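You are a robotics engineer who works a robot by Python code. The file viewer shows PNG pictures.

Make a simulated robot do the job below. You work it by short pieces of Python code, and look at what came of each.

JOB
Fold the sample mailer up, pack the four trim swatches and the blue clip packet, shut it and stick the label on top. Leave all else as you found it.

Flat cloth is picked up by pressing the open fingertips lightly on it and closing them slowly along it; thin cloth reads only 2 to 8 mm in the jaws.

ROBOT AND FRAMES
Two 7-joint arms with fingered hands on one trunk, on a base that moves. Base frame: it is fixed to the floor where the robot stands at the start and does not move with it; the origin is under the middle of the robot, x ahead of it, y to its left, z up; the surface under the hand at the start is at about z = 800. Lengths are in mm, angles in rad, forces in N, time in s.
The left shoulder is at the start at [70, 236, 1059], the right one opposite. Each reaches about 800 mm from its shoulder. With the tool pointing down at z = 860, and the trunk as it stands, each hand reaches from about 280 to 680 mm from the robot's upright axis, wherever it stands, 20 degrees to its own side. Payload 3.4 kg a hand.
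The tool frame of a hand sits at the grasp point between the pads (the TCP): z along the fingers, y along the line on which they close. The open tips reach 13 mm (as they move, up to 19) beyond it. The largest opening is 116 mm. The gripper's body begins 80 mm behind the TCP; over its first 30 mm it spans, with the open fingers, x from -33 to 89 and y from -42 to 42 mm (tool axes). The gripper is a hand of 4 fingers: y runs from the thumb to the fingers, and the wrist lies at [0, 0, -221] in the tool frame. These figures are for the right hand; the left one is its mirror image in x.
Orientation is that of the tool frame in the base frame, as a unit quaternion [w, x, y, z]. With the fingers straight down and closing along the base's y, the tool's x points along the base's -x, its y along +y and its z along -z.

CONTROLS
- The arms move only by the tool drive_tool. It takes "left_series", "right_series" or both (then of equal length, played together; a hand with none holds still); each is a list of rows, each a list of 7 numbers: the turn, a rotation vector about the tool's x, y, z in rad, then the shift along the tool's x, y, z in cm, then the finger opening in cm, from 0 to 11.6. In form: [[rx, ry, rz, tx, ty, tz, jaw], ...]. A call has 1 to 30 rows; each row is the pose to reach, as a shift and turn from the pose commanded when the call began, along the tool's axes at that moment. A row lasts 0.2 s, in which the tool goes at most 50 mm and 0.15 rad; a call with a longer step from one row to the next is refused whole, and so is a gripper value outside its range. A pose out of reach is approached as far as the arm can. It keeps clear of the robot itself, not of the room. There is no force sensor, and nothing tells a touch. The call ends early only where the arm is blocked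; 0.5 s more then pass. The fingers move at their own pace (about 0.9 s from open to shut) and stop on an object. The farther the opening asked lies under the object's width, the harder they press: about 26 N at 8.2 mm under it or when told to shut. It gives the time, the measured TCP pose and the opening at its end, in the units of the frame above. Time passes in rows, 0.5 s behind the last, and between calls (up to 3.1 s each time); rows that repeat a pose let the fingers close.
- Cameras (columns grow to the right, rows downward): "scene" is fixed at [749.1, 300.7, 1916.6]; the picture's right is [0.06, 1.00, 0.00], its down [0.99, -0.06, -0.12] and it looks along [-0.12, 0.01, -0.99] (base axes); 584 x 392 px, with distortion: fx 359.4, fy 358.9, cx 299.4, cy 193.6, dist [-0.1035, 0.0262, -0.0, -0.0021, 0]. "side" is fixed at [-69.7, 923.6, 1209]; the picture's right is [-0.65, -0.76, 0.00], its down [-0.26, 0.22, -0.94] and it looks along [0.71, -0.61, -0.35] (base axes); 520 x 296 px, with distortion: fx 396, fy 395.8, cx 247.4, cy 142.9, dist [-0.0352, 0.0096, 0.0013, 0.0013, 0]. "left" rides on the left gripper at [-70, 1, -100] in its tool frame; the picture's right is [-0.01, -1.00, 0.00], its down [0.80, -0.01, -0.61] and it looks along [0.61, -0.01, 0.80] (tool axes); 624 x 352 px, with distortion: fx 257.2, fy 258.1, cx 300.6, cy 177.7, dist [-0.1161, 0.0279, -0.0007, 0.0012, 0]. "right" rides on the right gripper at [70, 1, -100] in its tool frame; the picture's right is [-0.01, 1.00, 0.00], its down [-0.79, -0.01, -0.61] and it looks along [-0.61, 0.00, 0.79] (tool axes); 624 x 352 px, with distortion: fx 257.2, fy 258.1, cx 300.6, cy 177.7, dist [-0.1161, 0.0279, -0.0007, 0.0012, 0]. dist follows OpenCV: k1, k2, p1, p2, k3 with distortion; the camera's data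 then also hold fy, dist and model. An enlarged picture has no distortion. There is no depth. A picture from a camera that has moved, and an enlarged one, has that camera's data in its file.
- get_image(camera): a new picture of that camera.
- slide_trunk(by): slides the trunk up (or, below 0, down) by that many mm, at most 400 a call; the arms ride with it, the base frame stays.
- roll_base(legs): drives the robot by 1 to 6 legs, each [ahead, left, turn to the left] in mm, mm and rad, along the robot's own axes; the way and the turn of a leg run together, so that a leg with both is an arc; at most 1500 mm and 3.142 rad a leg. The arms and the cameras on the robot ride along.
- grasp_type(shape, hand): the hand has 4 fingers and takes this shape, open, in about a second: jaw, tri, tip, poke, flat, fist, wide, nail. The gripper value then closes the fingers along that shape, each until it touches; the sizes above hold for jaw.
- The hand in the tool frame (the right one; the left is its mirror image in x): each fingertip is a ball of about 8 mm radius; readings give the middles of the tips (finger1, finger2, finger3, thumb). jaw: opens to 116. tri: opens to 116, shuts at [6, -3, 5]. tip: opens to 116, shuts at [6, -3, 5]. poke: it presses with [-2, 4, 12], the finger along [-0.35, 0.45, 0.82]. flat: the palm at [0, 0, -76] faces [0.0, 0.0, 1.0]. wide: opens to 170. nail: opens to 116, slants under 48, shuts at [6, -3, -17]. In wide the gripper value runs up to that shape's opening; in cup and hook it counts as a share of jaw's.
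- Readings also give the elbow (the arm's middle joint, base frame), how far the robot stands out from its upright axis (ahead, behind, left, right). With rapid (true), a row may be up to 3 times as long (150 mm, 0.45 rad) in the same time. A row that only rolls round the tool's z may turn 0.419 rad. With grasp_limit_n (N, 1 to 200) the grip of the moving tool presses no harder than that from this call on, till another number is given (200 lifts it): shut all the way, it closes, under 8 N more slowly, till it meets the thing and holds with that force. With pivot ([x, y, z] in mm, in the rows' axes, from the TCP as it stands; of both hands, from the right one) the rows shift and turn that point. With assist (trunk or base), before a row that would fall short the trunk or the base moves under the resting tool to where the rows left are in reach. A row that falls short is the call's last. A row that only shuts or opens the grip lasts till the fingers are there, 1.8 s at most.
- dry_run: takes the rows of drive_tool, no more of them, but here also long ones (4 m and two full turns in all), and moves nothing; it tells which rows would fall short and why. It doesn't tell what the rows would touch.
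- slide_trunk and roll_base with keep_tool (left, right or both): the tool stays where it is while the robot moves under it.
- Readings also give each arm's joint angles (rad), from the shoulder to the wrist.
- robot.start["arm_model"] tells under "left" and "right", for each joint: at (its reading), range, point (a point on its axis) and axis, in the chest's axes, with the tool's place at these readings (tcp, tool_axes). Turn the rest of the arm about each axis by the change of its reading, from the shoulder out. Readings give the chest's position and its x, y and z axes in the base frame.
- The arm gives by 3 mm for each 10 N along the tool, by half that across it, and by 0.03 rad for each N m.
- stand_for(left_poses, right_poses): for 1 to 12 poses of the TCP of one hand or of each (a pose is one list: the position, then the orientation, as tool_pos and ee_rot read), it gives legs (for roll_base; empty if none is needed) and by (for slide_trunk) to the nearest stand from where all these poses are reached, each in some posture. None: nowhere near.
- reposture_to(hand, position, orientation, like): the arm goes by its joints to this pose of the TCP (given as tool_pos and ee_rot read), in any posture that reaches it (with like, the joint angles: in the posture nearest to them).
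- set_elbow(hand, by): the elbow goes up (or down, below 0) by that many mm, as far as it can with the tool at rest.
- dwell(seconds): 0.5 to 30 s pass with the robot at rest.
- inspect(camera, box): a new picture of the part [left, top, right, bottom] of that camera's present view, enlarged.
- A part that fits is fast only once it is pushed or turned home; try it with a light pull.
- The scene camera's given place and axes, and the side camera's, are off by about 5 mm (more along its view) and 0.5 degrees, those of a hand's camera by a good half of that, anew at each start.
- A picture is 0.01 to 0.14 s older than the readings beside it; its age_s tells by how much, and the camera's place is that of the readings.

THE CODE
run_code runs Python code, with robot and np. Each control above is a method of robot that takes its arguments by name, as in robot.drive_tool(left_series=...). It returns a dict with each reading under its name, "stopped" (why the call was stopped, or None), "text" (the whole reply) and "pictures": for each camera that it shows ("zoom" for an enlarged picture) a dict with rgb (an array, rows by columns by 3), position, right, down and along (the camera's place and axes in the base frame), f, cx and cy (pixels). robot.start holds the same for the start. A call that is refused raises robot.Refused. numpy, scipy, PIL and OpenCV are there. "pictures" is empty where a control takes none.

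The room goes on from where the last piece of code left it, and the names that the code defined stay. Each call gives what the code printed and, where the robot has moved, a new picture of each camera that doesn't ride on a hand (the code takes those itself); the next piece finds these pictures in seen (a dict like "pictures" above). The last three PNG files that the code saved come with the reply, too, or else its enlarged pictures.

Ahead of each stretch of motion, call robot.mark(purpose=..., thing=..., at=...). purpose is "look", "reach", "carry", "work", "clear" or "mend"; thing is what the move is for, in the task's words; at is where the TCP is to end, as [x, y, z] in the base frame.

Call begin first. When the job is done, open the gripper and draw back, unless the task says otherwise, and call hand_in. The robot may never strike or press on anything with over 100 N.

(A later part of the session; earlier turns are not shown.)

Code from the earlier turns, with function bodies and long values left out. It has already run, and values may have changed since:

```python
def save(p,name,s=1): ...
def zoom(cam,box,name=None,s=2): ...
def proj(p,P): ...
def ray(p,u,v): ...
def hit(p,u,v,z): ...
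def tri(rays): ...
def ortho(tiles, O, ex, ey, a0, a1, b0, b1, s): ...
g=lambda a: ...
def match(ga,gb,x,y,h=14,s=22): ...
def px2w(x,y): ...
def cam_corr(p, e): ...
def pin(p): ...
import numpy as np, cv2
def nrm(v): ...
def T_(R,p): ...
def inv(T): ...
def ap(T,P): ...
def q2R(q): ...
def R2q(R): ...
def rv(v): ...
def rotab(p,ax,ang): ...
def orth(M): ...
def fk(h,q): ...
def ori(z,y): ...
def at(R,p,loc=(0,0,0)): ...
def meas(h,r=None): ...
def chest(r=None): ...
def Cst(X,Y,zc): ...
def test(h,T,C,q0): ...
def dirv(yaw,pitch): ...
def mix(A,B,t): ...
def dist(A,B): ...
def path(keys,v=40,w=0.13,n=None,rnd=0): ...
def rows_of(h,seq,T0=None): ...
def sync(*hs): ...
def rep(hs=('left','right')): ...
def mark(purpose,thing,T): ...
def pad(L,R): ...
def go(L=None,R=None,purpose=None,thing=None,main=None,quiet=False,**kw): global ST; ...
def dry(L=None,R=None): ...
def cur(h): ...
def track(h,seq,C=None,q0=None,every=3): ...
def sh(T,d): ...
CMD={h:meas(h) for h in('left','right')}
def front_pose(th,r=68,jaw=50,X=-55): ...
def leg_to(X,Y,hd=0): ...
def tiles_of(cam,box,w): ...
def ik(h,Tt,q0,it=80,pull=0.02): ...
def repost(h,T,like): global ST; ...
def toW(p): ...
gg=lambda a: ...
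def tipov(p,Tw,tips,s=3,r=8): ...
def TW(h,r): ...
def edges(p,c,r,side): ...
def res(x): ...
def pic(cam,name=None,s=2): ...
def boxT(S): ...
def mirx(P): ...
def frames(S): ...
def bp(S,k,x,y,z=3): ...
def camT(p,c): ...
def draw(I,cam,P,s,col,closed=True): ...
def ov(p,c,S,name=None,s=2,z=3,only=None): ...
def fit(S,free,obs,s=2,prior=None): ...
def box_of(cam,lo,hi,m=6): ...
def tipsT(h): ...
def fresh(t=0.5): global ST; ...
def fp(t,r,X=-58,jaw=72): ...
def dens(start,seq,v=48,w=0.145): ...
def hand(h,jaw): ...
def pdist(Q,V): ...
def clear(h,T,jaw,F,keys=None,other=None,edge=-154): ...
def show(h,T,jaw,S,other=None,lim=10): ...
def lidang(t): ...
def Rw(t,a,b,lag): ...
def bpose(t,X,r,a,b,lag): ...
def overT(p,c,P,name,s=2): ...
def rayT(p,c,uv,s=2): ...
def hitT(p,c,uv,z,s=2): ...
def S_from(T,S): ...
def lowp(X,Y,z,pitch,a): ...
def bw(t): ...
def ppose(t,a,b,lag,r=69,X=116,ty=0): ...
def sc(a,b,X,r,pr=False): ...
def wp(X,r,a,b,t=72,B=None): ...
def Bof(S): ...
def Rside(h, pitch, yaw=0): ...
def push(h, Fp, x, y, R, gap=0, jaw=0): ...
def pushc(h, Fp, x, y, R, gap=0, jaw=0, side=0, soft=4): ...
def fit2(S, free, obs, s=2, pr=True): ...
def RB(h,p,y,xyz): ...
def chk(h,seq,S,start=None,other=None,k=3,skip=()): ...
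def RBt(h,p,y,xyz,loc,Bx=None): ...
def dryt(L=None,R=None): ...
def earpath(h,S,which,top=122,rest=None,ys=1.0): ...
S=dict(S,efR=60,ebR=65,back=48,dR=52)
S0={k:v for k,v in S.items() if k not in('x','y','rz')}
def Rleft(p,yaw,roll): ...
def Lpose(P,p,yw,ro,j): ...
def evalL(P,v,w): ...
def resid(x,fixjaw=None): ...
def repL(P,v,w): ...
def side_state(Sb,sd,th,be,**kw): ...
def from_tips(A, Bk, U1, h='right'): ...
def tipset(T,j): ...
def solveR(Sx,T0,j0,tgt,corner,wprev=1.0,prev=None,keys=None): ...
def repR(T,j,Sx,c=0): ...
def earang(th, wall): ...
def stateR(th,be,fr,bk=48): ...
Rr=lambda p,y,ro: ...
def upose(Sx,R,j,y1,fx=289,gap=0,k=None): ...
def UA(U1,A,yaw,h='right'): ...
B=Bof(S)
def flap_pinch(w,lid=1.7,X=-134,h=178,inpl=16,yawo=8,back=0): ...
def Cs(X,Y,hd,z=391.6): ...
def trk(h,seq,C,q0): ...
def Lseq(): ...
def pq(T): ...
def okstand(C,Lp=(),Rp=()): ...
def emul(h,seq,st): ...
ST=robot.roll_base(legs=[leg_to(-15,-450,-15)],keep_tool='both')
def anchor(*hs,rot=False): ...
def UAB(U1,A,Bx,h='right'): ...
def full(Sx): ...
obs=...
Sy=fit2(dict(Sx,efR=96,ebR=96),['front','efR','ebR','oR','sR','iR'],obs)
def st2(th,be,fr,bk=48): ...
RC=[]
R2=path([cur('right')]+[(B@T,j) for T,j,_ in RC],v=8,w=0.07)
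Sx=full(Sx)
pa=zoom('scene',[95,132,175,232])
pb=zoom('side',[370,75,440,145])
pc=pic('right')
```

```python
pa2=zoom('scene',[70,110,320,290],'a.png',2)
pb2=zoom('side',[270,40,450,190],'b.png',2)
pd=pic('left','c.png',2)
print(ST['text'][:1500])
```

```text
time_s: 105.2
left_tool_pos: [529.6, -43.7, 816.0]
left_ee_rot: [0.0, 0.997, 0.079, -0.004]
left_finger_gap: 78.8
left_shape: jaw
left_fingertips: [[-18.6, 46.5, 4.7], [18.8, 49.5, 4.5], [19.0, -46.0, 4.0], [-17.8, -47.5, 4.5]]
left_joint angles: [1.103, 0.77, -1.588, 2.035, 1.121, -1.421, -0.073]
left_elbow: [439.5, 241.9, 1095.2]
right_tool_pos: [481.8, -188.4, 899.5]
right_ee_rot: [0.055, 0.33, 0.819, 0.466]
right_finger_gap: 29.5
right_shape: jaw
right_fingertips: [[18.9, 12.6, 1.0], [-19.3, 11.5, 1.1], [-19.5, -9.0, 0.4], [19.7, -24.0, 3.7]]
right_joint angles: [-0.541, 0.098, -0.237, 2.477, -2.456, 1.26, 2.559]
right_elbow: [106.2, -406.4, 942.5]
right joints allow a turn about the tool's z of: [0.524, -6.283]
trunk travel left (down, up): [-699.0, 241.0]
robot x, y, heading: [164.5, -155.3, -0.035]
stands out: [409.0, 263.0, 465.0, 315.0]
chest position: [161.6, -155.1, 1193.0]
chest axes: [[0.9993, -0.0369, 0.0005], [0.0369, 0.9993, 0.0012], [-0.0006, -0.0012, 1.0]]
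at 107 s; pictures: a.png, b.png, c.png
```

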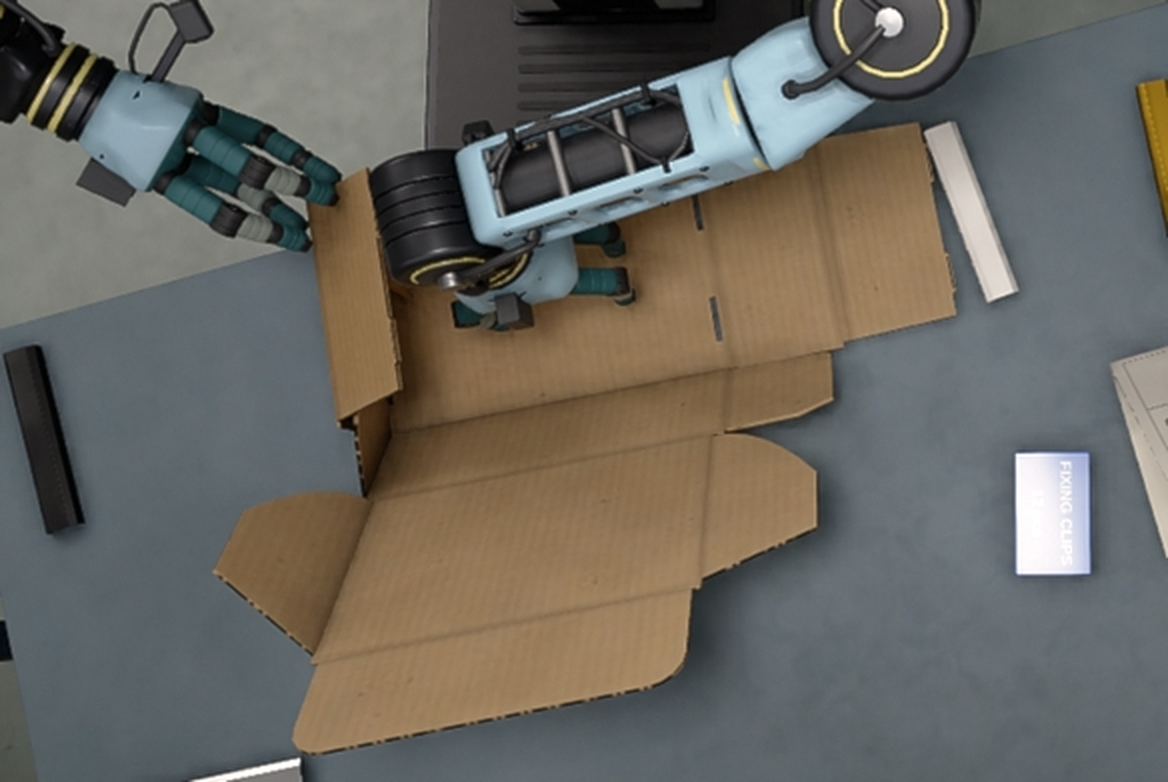

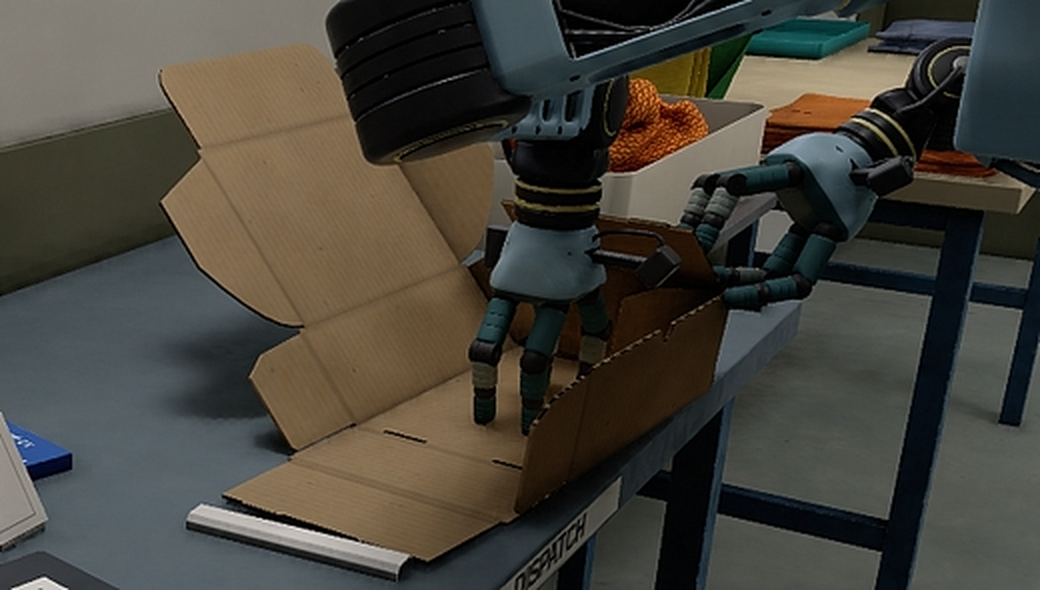

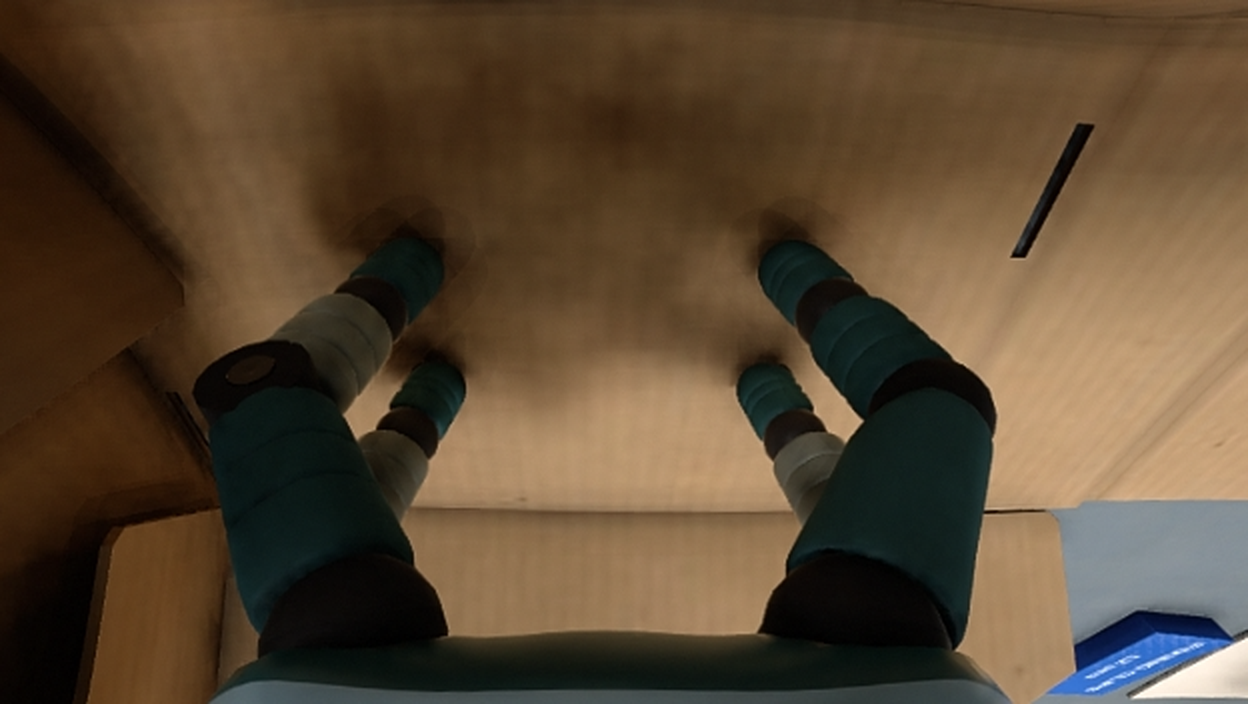

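```python
fresh(0.5)
obs=[(pa2,'scene','base',-124.2,-26,3,(700,229)),(pa2,'scene','base',-124.2,26,3,(713,297)),(pa2,'scene','base',-124.2,60,3,(719,340)),(pa2,'scene','iL',-301.5,-76,3,(919,123)),(pa2,'scene','iL',-301.5,76,3,(956,316)),
(pa2,'scene','base',128,81.5,3,(391,432)),(pa2,'scene','ebL',-204.5,147,3,(833,400)),(pa2,'scene','dL',-193.5,291,3,(817,527)),(pa2,'scene','dL',-193.5,234,3,(817,471)),(pa2,'scene','dR',193.5,291,3,(215,572)),(pa2,'scene','dR',193.5,234,3,(244,510)),
(pb2,'side','dL',-193.5,291,3,(161,202)),(pb2,'side','efL',-204.5,-147,3,(529,432)),
(pa,'scene','iR',301.5,76,0,(712,529)),(pa,'scene','oR',214,83,1.5,(586,596)),(pa,'scene','base',128,81.5,3,(679,610)),(pa,'scene','back',128,164.5,3,(632,730)),
(pb,'side','iR',301.5,-76,3,(517,198)),(pb,'side','iR',301.5,76,3,(106,134)),(pb,'side','efR',204.5,-147,3,(366,342)),(pb,'side','front',128,-165,3,(589,335)),
(pc,'right','iR',301.5,-76,0,(826,80)),(pd,'left','efR',204.5,-86,3,(184,290)),(pd,'left','ebR',204.5,86,3,(120,528))]
Sy=fit2(dict(Sy,front=90,oR=100,sR=20,iR=10,efR=108,ebR=120),['x','y','rz','front','back','dR','efR','ebR','oR','sR','iR'],obs)
ov(pa,'scene',Sy,'a.png',2);ov(pb,'side',Sy,'b.png',2);ov(pd,'left',Sy,'c.png',2)
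B=Bof(Sy);print(ap(inv(B),tipsT('right')).round(1));print(ap(inv(frames(Sy)['iR']),tipsT('right')).round(1))
```

```text
t 107.5
left at [-40.1 -67.4  15.4] off [ 0.7 -0.3  8.5] 0.007 gap 75.7 q [ 1.1   0.77 -1.59  2.04  1.12 -1.42 -0.07] tips [[-19, 45, 4], [19, 46, 5], [19, -45, 4], [-17, -46, 6]]
right at [  91.2 -146.   100.3] off [ 3.  -3.5  0.8] 0.012 gap 32.5 q [-0.54  0.1  -0.24  2.48 -2.46  1.26  2.56] tips [[19, 22, 4], [-19, 22, 4], [-19, -11, -1], [19, -26, 5]]
{'x': -26.5, 'y': -65.3, 'rz': -5.0, 'front': 85.4, 'back': 48.1, 'dR': 51.1, 'efR': 114.7, 'ebR': 105.6, 'oR': 93.1, 'sR': 47.9, 'iR': -1.4} err [1.2 0.6 1.1 0.8 0.9 1.  2.5 0.7 1.1 1.8 0.9 1.1 3.4 5.9 1.1 0.4 2.6 2.4 2.2 0.2 4.7 3.6 0.9 1.2]
[[102.6 -69.6 119.9]
 [128.9 -43.  111.6]
 [140.9 -63.3  88. ]
 [114.6 -94.5  81.3]]
[[255.9 -69.6 -10.3]
 [230.5 -43.  -21. ]
 [206.1 -63.3 -10.8]
 [221.8 -94.5  11.4]]
at 107 s; pictures: scene, side, a.png, b.png, c.png
```

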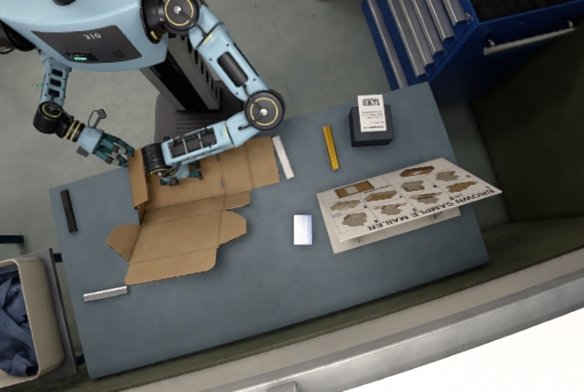

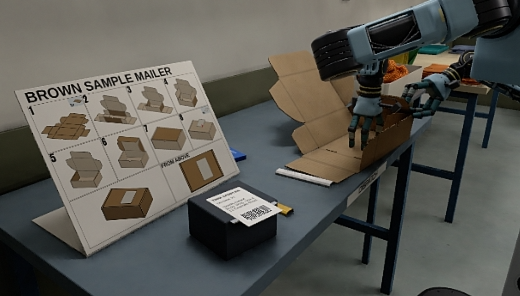

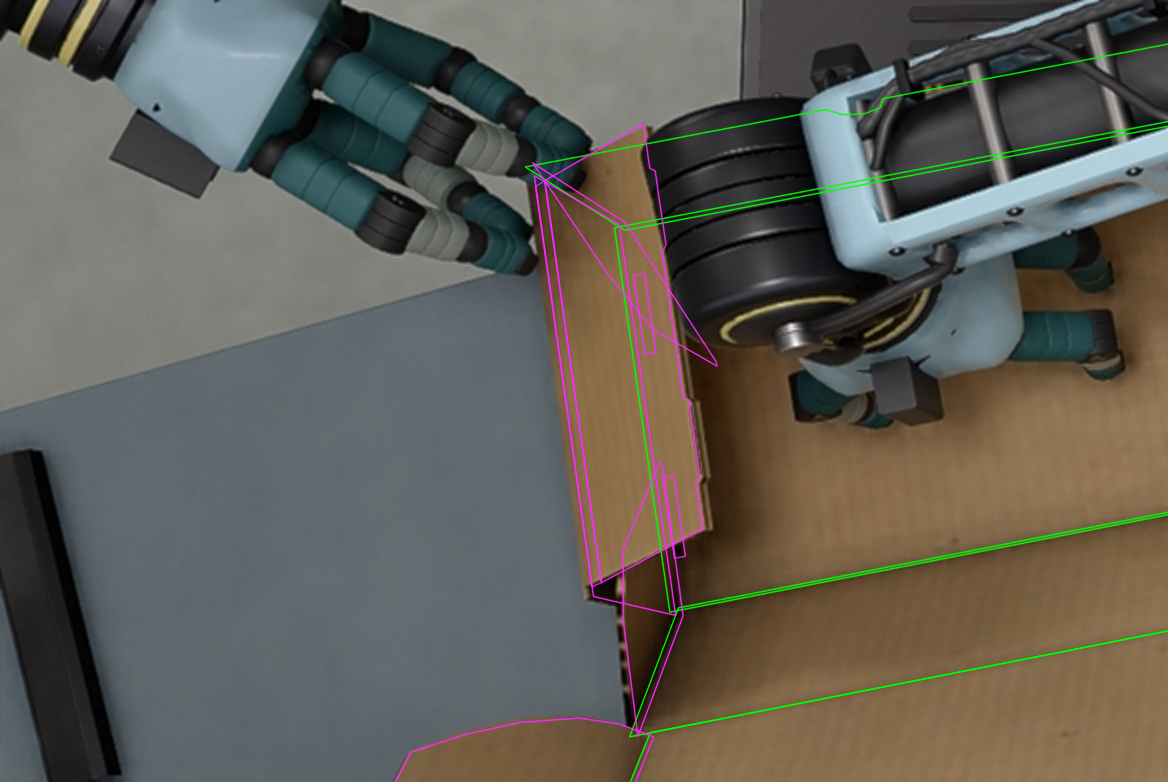

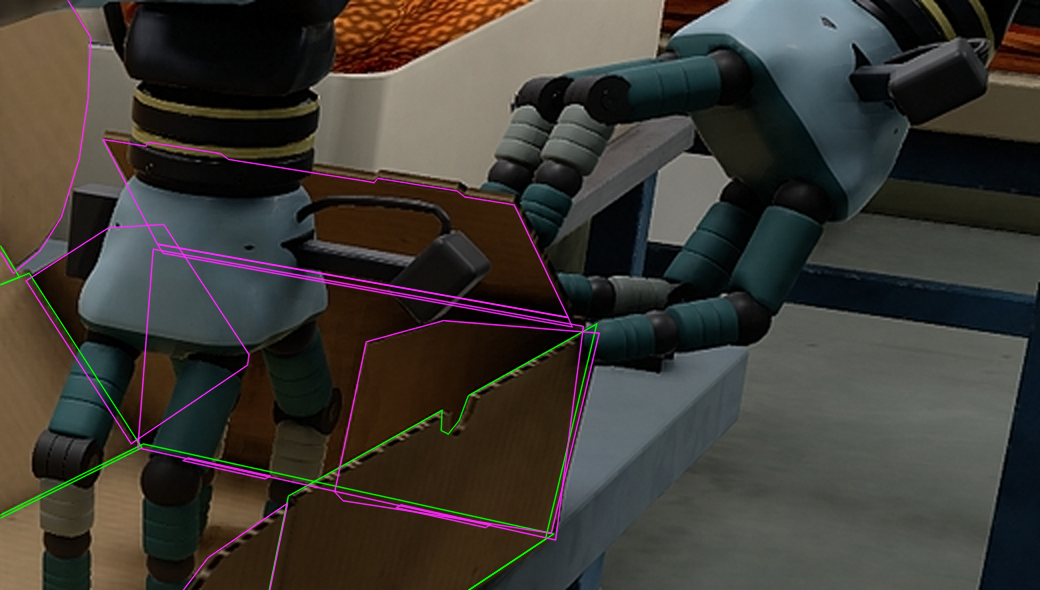

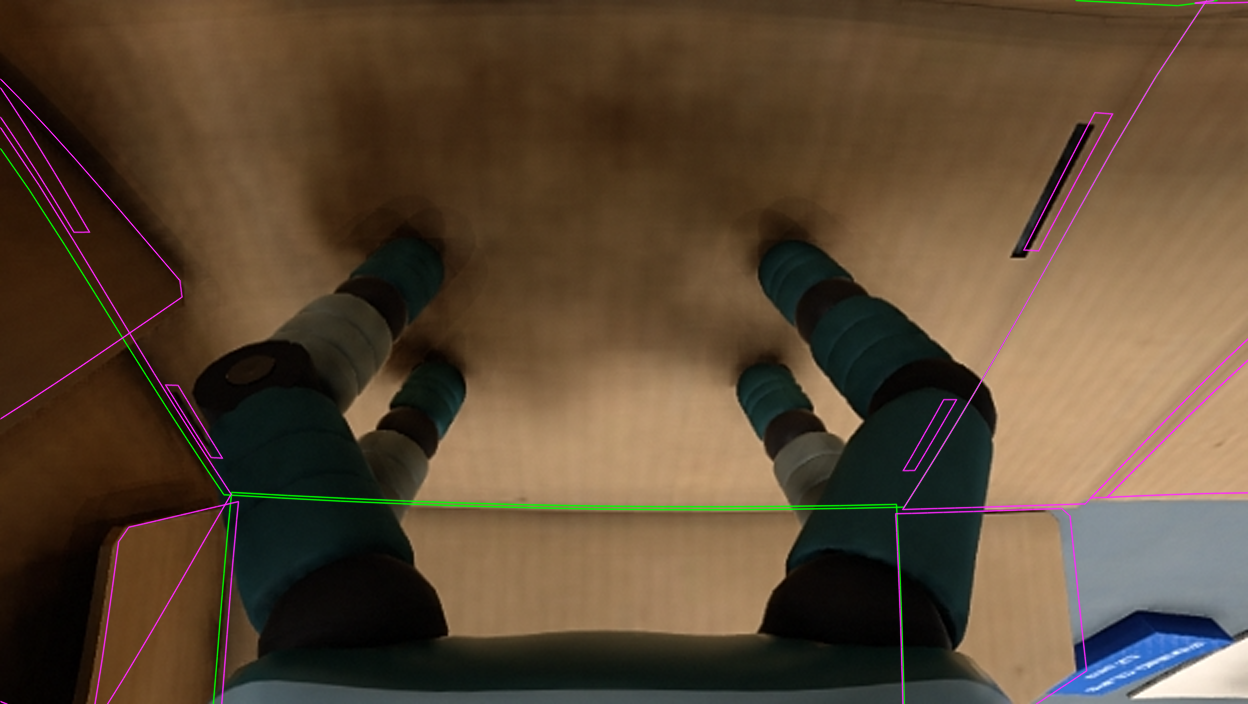

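```python
S.update({k:Sy[k] for k in('x','y','rz')});B=Bof(S)
def st2(th,be,fr,bk=48):
    Sx=stateR(th,be,fr,bk);Sx['sR']=min(be,90);Sx['iR']=be-Sx['sR'];return Sx
T,j=UAB((104,-52,128.6),(118,-93.5,66),144.5);Sx=st2(90,45,90);repR(T,j,Sx)
Tn=B@T;T0=CMD['right'];print(ap(inv(B),T0[:3,3]).round(1),dist(T0,Tn))
R3=[(sh(T0,[1,-1,0]),30),(sh(mix(T0,Tn,0.3),[2,-2,0]),60),(sh(mix(T0,Tn,0.65),[1,-1,0]),60),(Tn,60)]
go(R=R3,purpose='mend',thing='right side wall of the sample mailer')
Sx=full(Sx)
pa=zoom('scene',[95,132,175,232]);ov(pa,'scene',Sx,'a.png',2)
pd=pic('left');ov(pd,'left',Sx,'b.png',2)
pb=zoom('side',[370,75,440,145]);ov(pb,'side',Sx,'c.png',2)
print(ap(inv(B),tipsT('right')).round(1))
```

```text
c0 TCP [128. -63.  94.] jaw 60 pitch 30 yaw 37 tips [[104, -52, 129], [130, -27, 118], [118, -94, 66], [144, -68, 55]] {'front': (2, 'c-0'), 'efR': (6, 'c-0'), 'oR': (4, 'b-0'), 'iR': (3, 'c+0')}
[121.  -66.9  99.5] (np.float64(9.348437982253683), np.float64(0.091458231805367))
t 108.9 rows 4
left at [-39.5 -66.4  13.9] off [1.4 0.7 7. ] 0.007 gap 75.5 q [ 1.1   0.77 -1.59  2.04  1.12 -1.42 -0.07] tips [[-18, 46, 5], [19, 46, 5], [19, -45, 4], [-19, -46, 5]]
right at [  95.1 -138.3   94.3] off [-0.2  0.7 -0.2] 0.006 gap 63.4 q [-0.56  0.08 -0.18  2.43 -2.34  1.2   2.52] tips [[19, 46, 3], [-19, 37, 4], [-19, -40, 4], [17, -40, 5]]
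[[103.1 -48.5 135.7]
 [130.5 -27.5 117.5]
 [145.6 -69.2  54.4]
 [119.6 -92.5  64.3]]
at 109 s; pictures: scene, side, a.png, b.png, c.png
```

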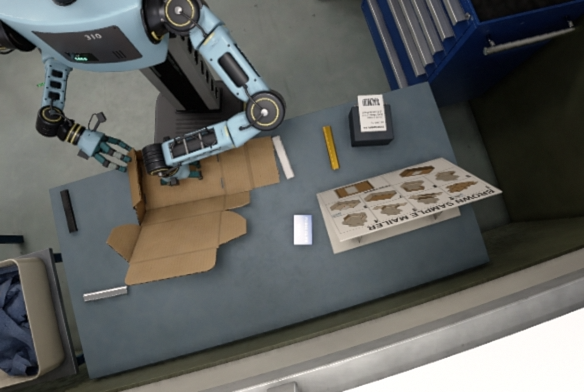

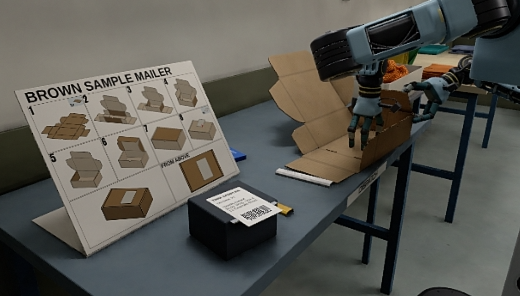

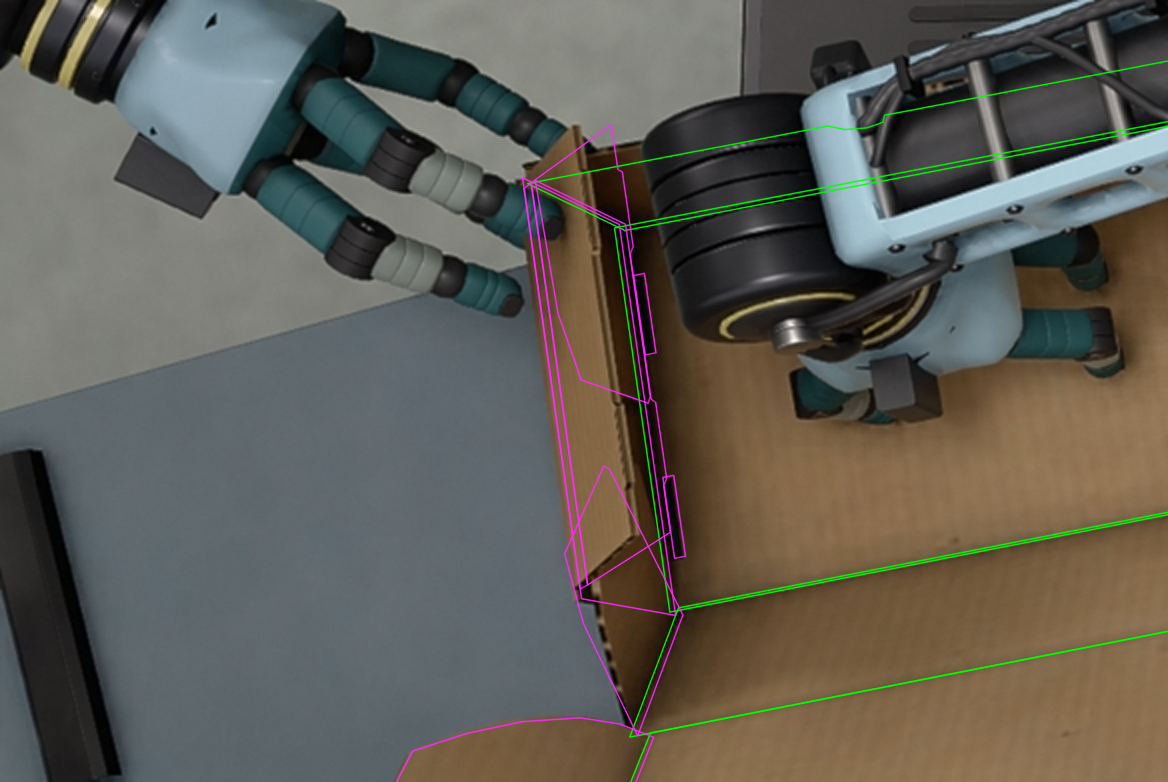

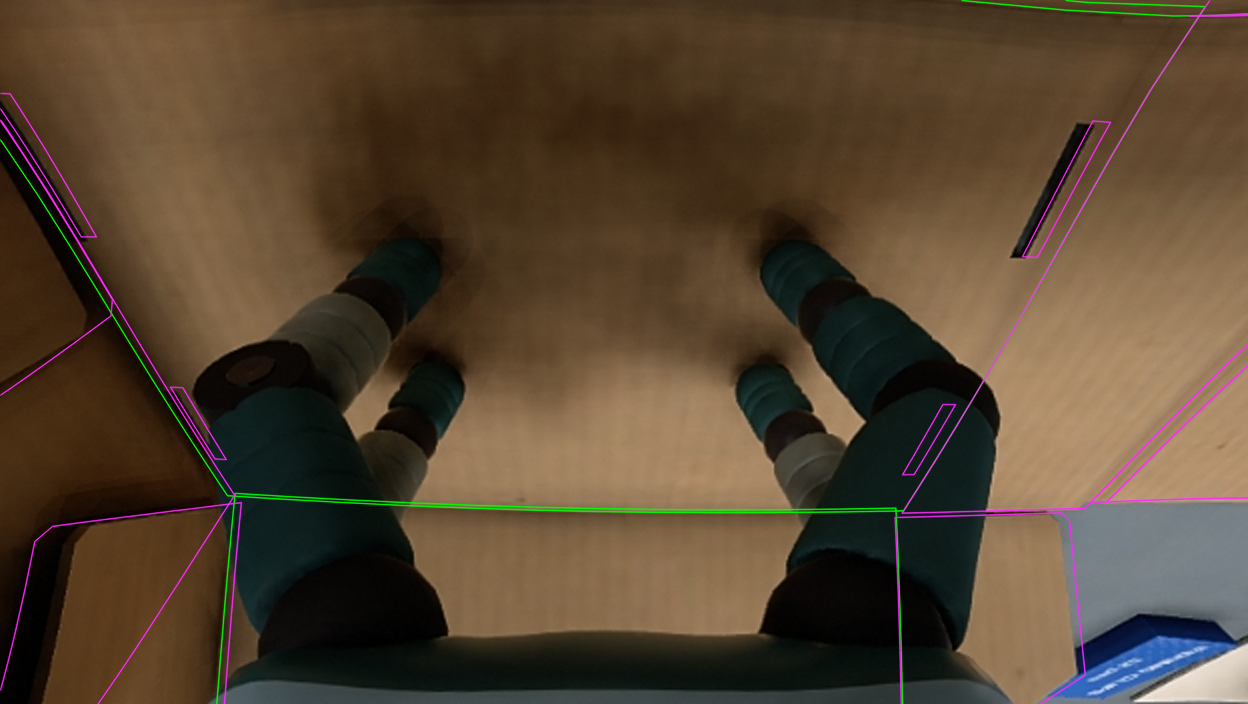

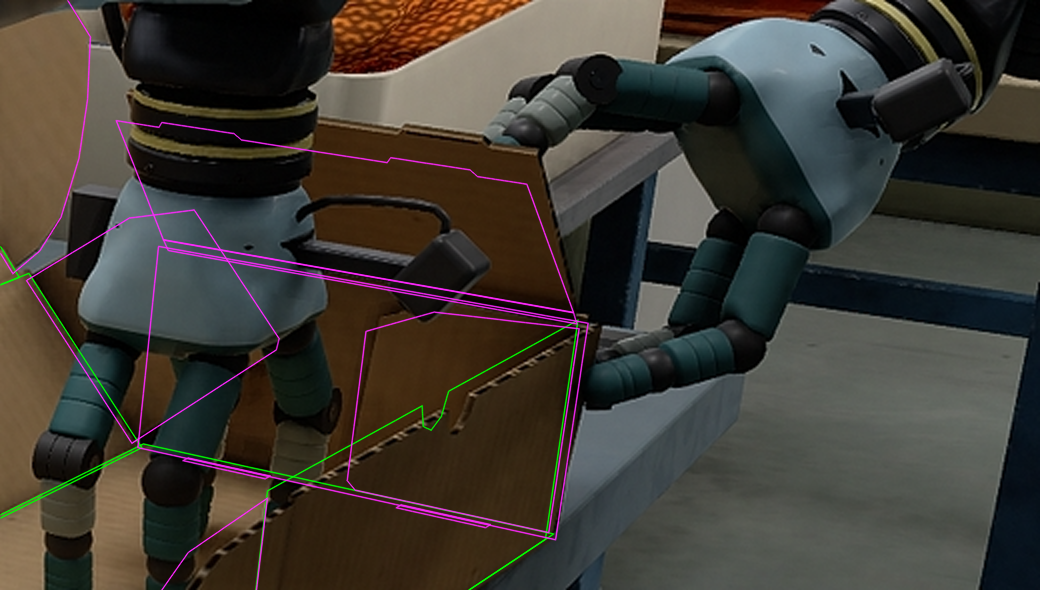

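```python
pc=pic('right');ov(pc,'right',dict(Sx,sR=35,front=86),'a.png',2,z=0)
pe=zoom('right',[150,60,350,240],'b.png',2)
pa2=zoom('scene',[70,110,320,290]);ov(pa2,'scene',Sx,'c.png',2)
```

```text
at 109 s; pictures: a.png, b.png, c.png
```

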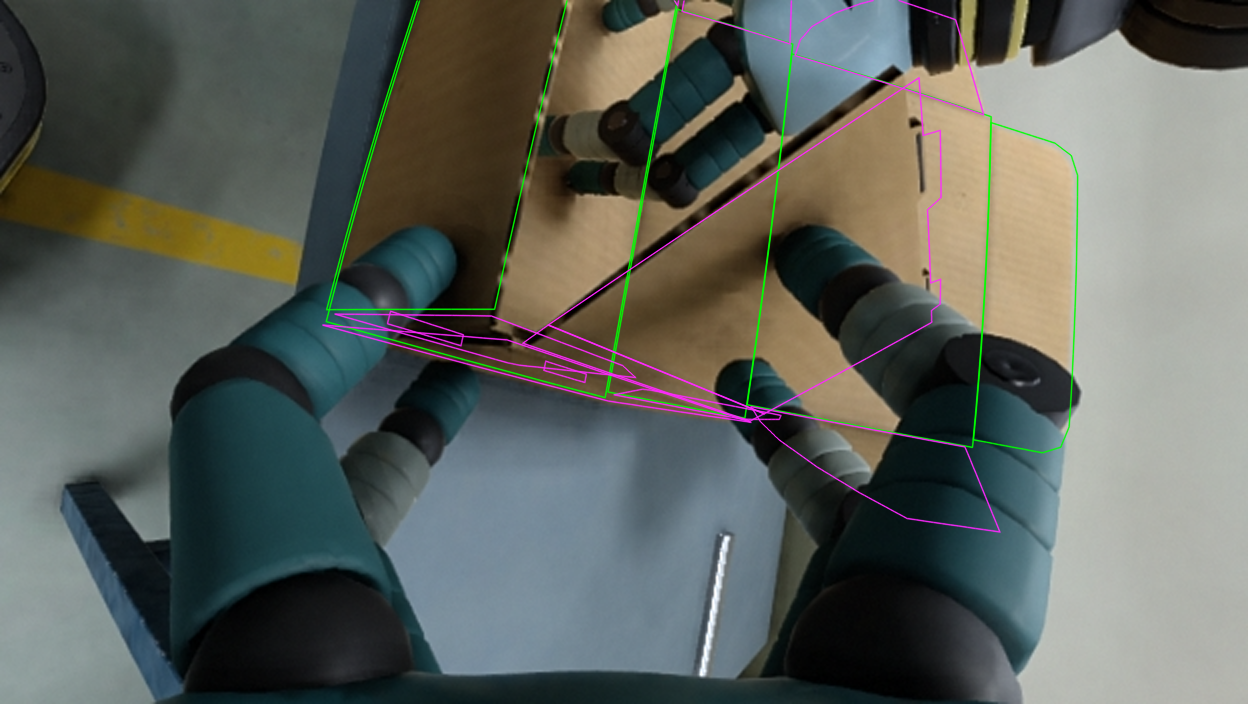

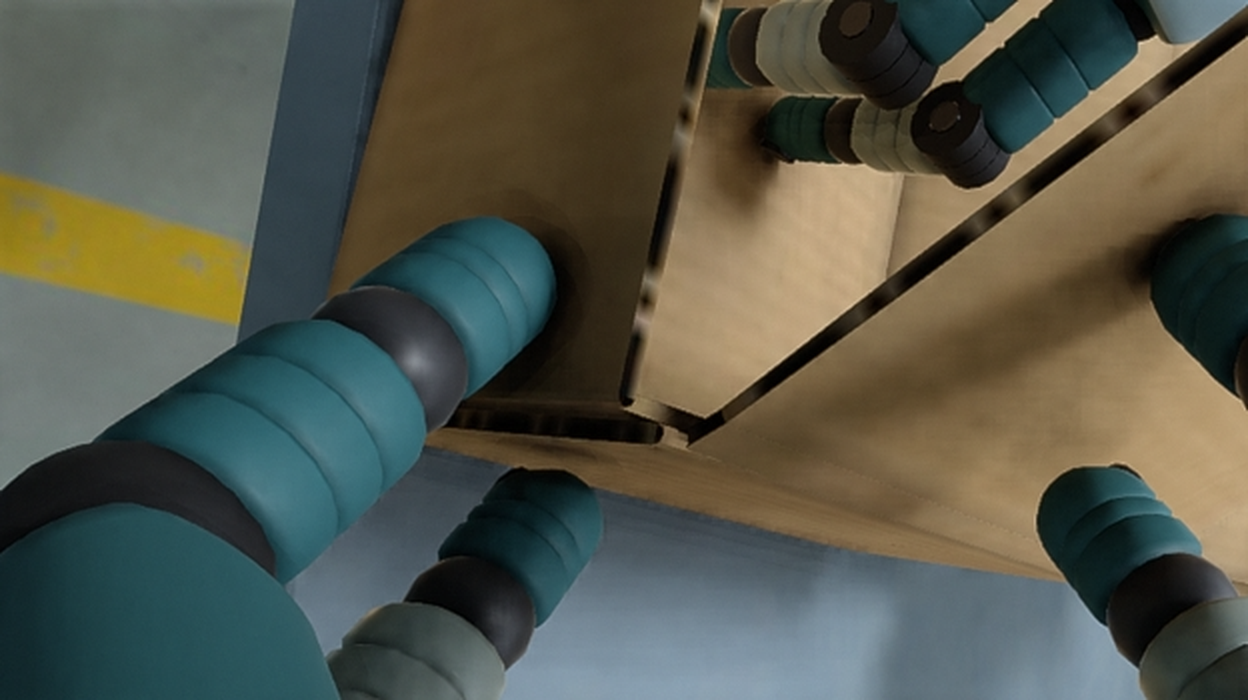

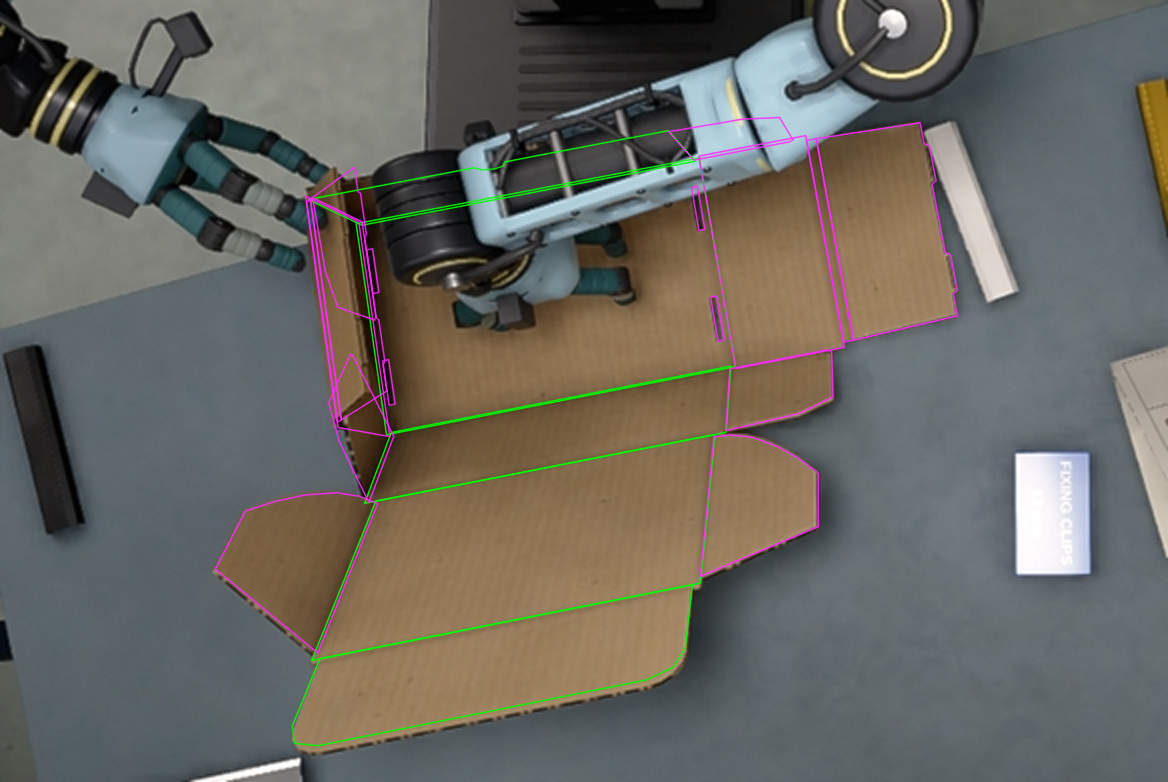

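```python
Sx=full(st2(90,42,87));Sx['ebR']=100
T0=cur('left')[0];Tc=B@flap_pinch(48,X=-186,yawo=35);Tm=B@flap_pinch(48,X=-166,yawo=20);Tp=B@flap_pinch(48,X=-136)
k=[cur('left'),(sh(mix(T0,Tc,0.03),[0,0,22]),76),(sh(mix(T0,Tc,0.25),[-20,-10,40]),84),(sh(mix(T0,Tc,0.65),[-45,-10,40]),106),(Tc,116),(Tm,84),(Tp,30)]
L1=path(k,v=36,w=0.135,rnd=1);print(len(L1))
chk('left',L1[1:],Sx,start=L1[0],other=('right',CMD['right'],60))
T,j=UAB((96,-50,121),(117,-91.5,67),143.5);repR(T,j,st2(90,52,90));Tn=B@T
R4=[(mix(CMD['right'],Tn,t),60) for t in(.35,.7,1)]
print(dryt(L=[cur('left')]*2+L1,R=R4))
print([ap(T,[0,0,-221]).round(0).tolist() for T,_ in L1[::2]])
```

```text
26
left {'dL': (-9.2, 'c+0', 15), 'lid': (12.1, 'b+0', 9), 'base': (14.7, 'b-0', 0)}
c0 TCP [123. -60.  92.] jaw 55 pitch 37 yaw 35 tips [[96, -50, 121], [122, -24, 112], [117, -92, 67], [144, -66, 58]] {'front': (0, 'c-0'), 'efR': (5, 'c-0'), 'oR': (2, 'b-0'), 'iR': (-2, 'c+0')}
every row is in reach
[[-60.0, -46.0, 251.0], [-110.0, -7.0, 269.0], [-164.0, 25.0, 276.0], [-217.0, 51.0, 273.0], [-268.0, 69.0, 264.0], [-316.0, 78.0, 252.0], [-358.0, 79.0, 240.0], [-388.0, 73.0, 226.0], [-398.0, 64.0, 208.0], [-399.0, 52.0, 193.0], [-392.0, 40.0, 183.0], [-386.0, 46.0, 165.0], [-378.0, 82.0, 127.0]]
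at 109 s; pictures: scene, side
```

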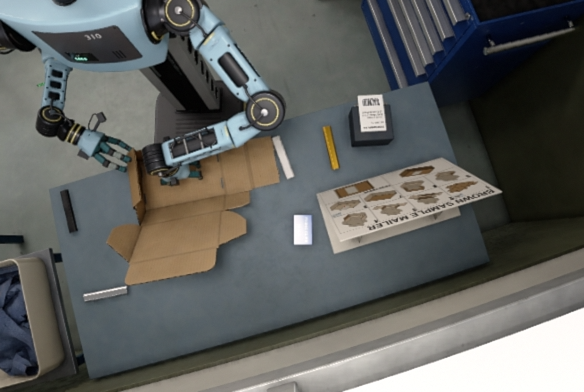

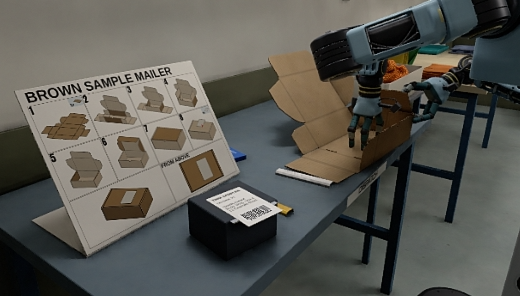

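```python
nrmL=(B@frames(dict(S0,back=48))['lid'])[:3,2]
def withR(T,Rf): return T_(Rf[:3,:3],T[:3,3])
V=withR(sh(Tc,62*nrmL+[6,0,-8]),mix(T0,Tc,0.8))
k=[cur('left'),(sh(mix(T0,V,0.04),[0,0,22]),76),(sh(mix(T0,V,0.4),[-8,-16,14]),88),(V,110),(sh(Tc,4*nrmL),116),(Tm,88),(Tp,30)]
L1=path(k,v=38,w=0.14,rnd=1);print(len(L1))
chk('left',L1[1:],Sx,start=L1[0],other=('right',CMD['right'],60))
T,j=UAB((95,-46,123),(117,-91.5,65),143.5);repR(T,j,st2(90,52,90));Tn=B@T
R4=[(mix(CMD['right'],Tn,t),60) for t in(.35,.7,1)]
print(dryt(L=[cur('left')]*2+L1,R=R4))
print([ap(T,[0,0,-221]).round(0).tolist() for T,_ in L1[::2]])
```

```text
26
left {'dL': (-8.9, 'b+0', 15), 'lid': (12.6, 'b+0', 10), 'base': (15.2, 'b-0', 0)}
c0 TCP [123. -58.  92.] jaw 61 pitch 37 yaw 34 tips [[95, -46, 123], [122, -21, 113], [117, -92, 65], [144, -66, 55]] {'front': (0, 'c-0'), 'efR': (5, 'c-0'), 'oR': (2, 'b-0'), 'iR': (-1, 'c+0')}
every row is in reach
[[-60.0, -47.0, 252.0], [-109.0, -8.0, 267.0], [-161.0, 22.0, 271.0], [-213.0, 45.0, 270.0], [-262.0, 64.0, 264.0], [-306.0, 75.0, 257.0], [-344.0, 78.0, 249.0], [-375.0, 74.0, 241.0], [-398.0, 65.0, 236.0], [-402.0, 51.0, 217.0], [-392.0, 37.0, 193.0], [-386.0, 48.0, 163.0], [-377.0, 84.0, 125.0]]
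at 109 s; pictures: scene, side
```

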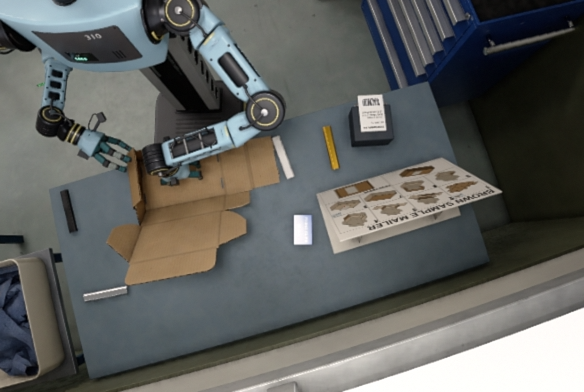

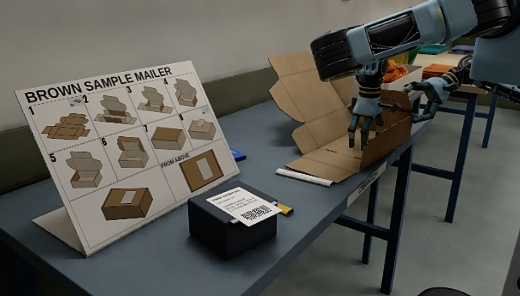

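```python
Fl=inv(B@frames(dict(S0,back=48))['lid'])
V=withR(sh(Tc,78*nrmL+[-4,0,-12]),mix(T0,Tc,0.84))
k=[cur('left'),(sh(mix(T0,V,0.04),[0,0,22]),76),(sh(mix(T0,V,0.4),[-8,-16,10]),80),(V,96),(sh(Tc,6*nrmL+[-3,0,0]),112),(Tm,88),(Tp,30)]
L1=path(k,v=38,w=0.14,rnd=1);print(len(L1))
chk('left',L1[1:],Sx,start=L1[0],other=('right',CMD['right'],60))
for T,j in L1[10:]: print(ap(Fl,ap(T,np.array([[19,j/2+8,5],[-19,j/2+8,5]]))).round(0).astype(int).tolist(),round(j))
print(dryt(L=[cur('left')]*2+L1,R=R4))
print([ap(T,[0,0,-221]).round(0).tolist() for T,_ in L1[::2]])
```

```text
26
left {'dL': (10.5, 'b+0', 16), 'lid': (14.4, 'b-0', 24), 'base': (14.9, 'b-0', 0)}
[[-118, 182, 38], [-96, 198, 64]] 85
[[-132, 192, 35], [-110, 212, 59]] 87
[[-145, 201, 31], [-125, 225, 53]] 88
[[-159, 210, 28], [-141, 237, 47]] 89
[[-172, 218, 26], [-156, 248, 42]] 91
[[-184, 225, 23], [-172, 258, 37]] 92
[[-197, 233, 21], [-187, 268, 33]] 94
[[-207, 239, 18], [-202, 275, 27]] 95
[[-214, 241, 9], [-212, 278, 15]] 98
[[-217, 239, -8], [-219, 276, -4]] 103
[[-218, 235, -26], [-225, 272, -24]] 107
[[-216, 230, -40], [-226, 267, -40]] 112
[[-198, 234, -47], [-209, 270, -47]] 100
[[-177, 236, -46], [-187, 273, -47]] 88
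[[-154, 239, -35], [-165, 275, -35]] 59
[[-134, 240, -21], [-144, 277, -21]] 30
every row is in reach
[[-61.0, -47.0, 251.0], [-110.0, -11.0, 266.0], [-162.0, 18.0, 268.0], [-215.0, 38.0, 266.0], [-264.0, 54.0, 261.0], [-308.0, 62.0, 254.0], [-347.0, 63.0, 246.0], [-379.0, 56.0, 240.0], [-402.0, 45.0, 236.0], [-410.0, 33.0, 226.0], [-397.0, 29.0, 198.0], [-388.0, 47.0, 164.0], [-377.0, 84.0, 125.0]]
at 109 s; pictures: scene, side
```

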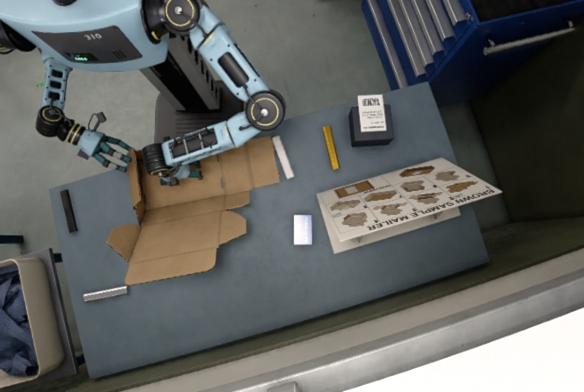

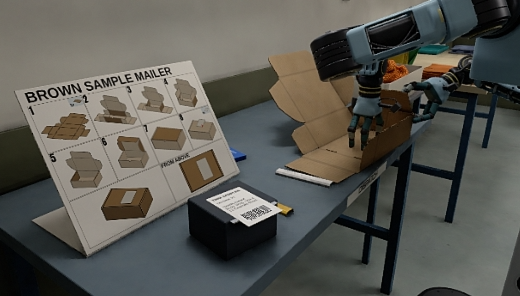

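```python
go(L=[cur('left')]*2+L1,R=R4,purpose='reach',thing='back wall and lid of the sample mailer',main='left')
pa=zoom('scene',[70,110,320,290]);ov(pa,'scene',Sx,'a.png',2)
pb=zoom('side',[270,40,450,190]);ov(pb,'side',Sx,'b.png',2)
pc=pic('right');ov(pc,'right',Sx,'c.png',2,z=0)
print(ap(inv(B),tipsT('right')).round(1))
```

```text
t 116.2 rows 28
left at [-148.3  145.2  132.8] off [ 1.3  1.9 -2.2] 0.022 gap 29.4 q [ 0.29  0.67 -0.16  1.06  2.45 -1.34  0.52] tips [[-19, 23, 6], [19, 23, 5], [19, -23, 5], [-19, -24, 5]]
right at [  90.2 -132.    90. ] off [-0.3  2.1 -2.1] 0.005 gap 60.5 q [-0.45  0.08 -0.25  2.43 -2.49  1.35  2.64] tips [[18, 39, 5], [-19, 38, 5], [-20, -38, 5], [18, -38, 5]]
[[ 94.8 -43.3 121.4]
 [121.1 -19.3 110.7]
 [143.5 -63.4  53.1]
 [117.3 -88.9  62.8]]
at 116 s; pictures: scene, side, a.png, b.png, c.png
```

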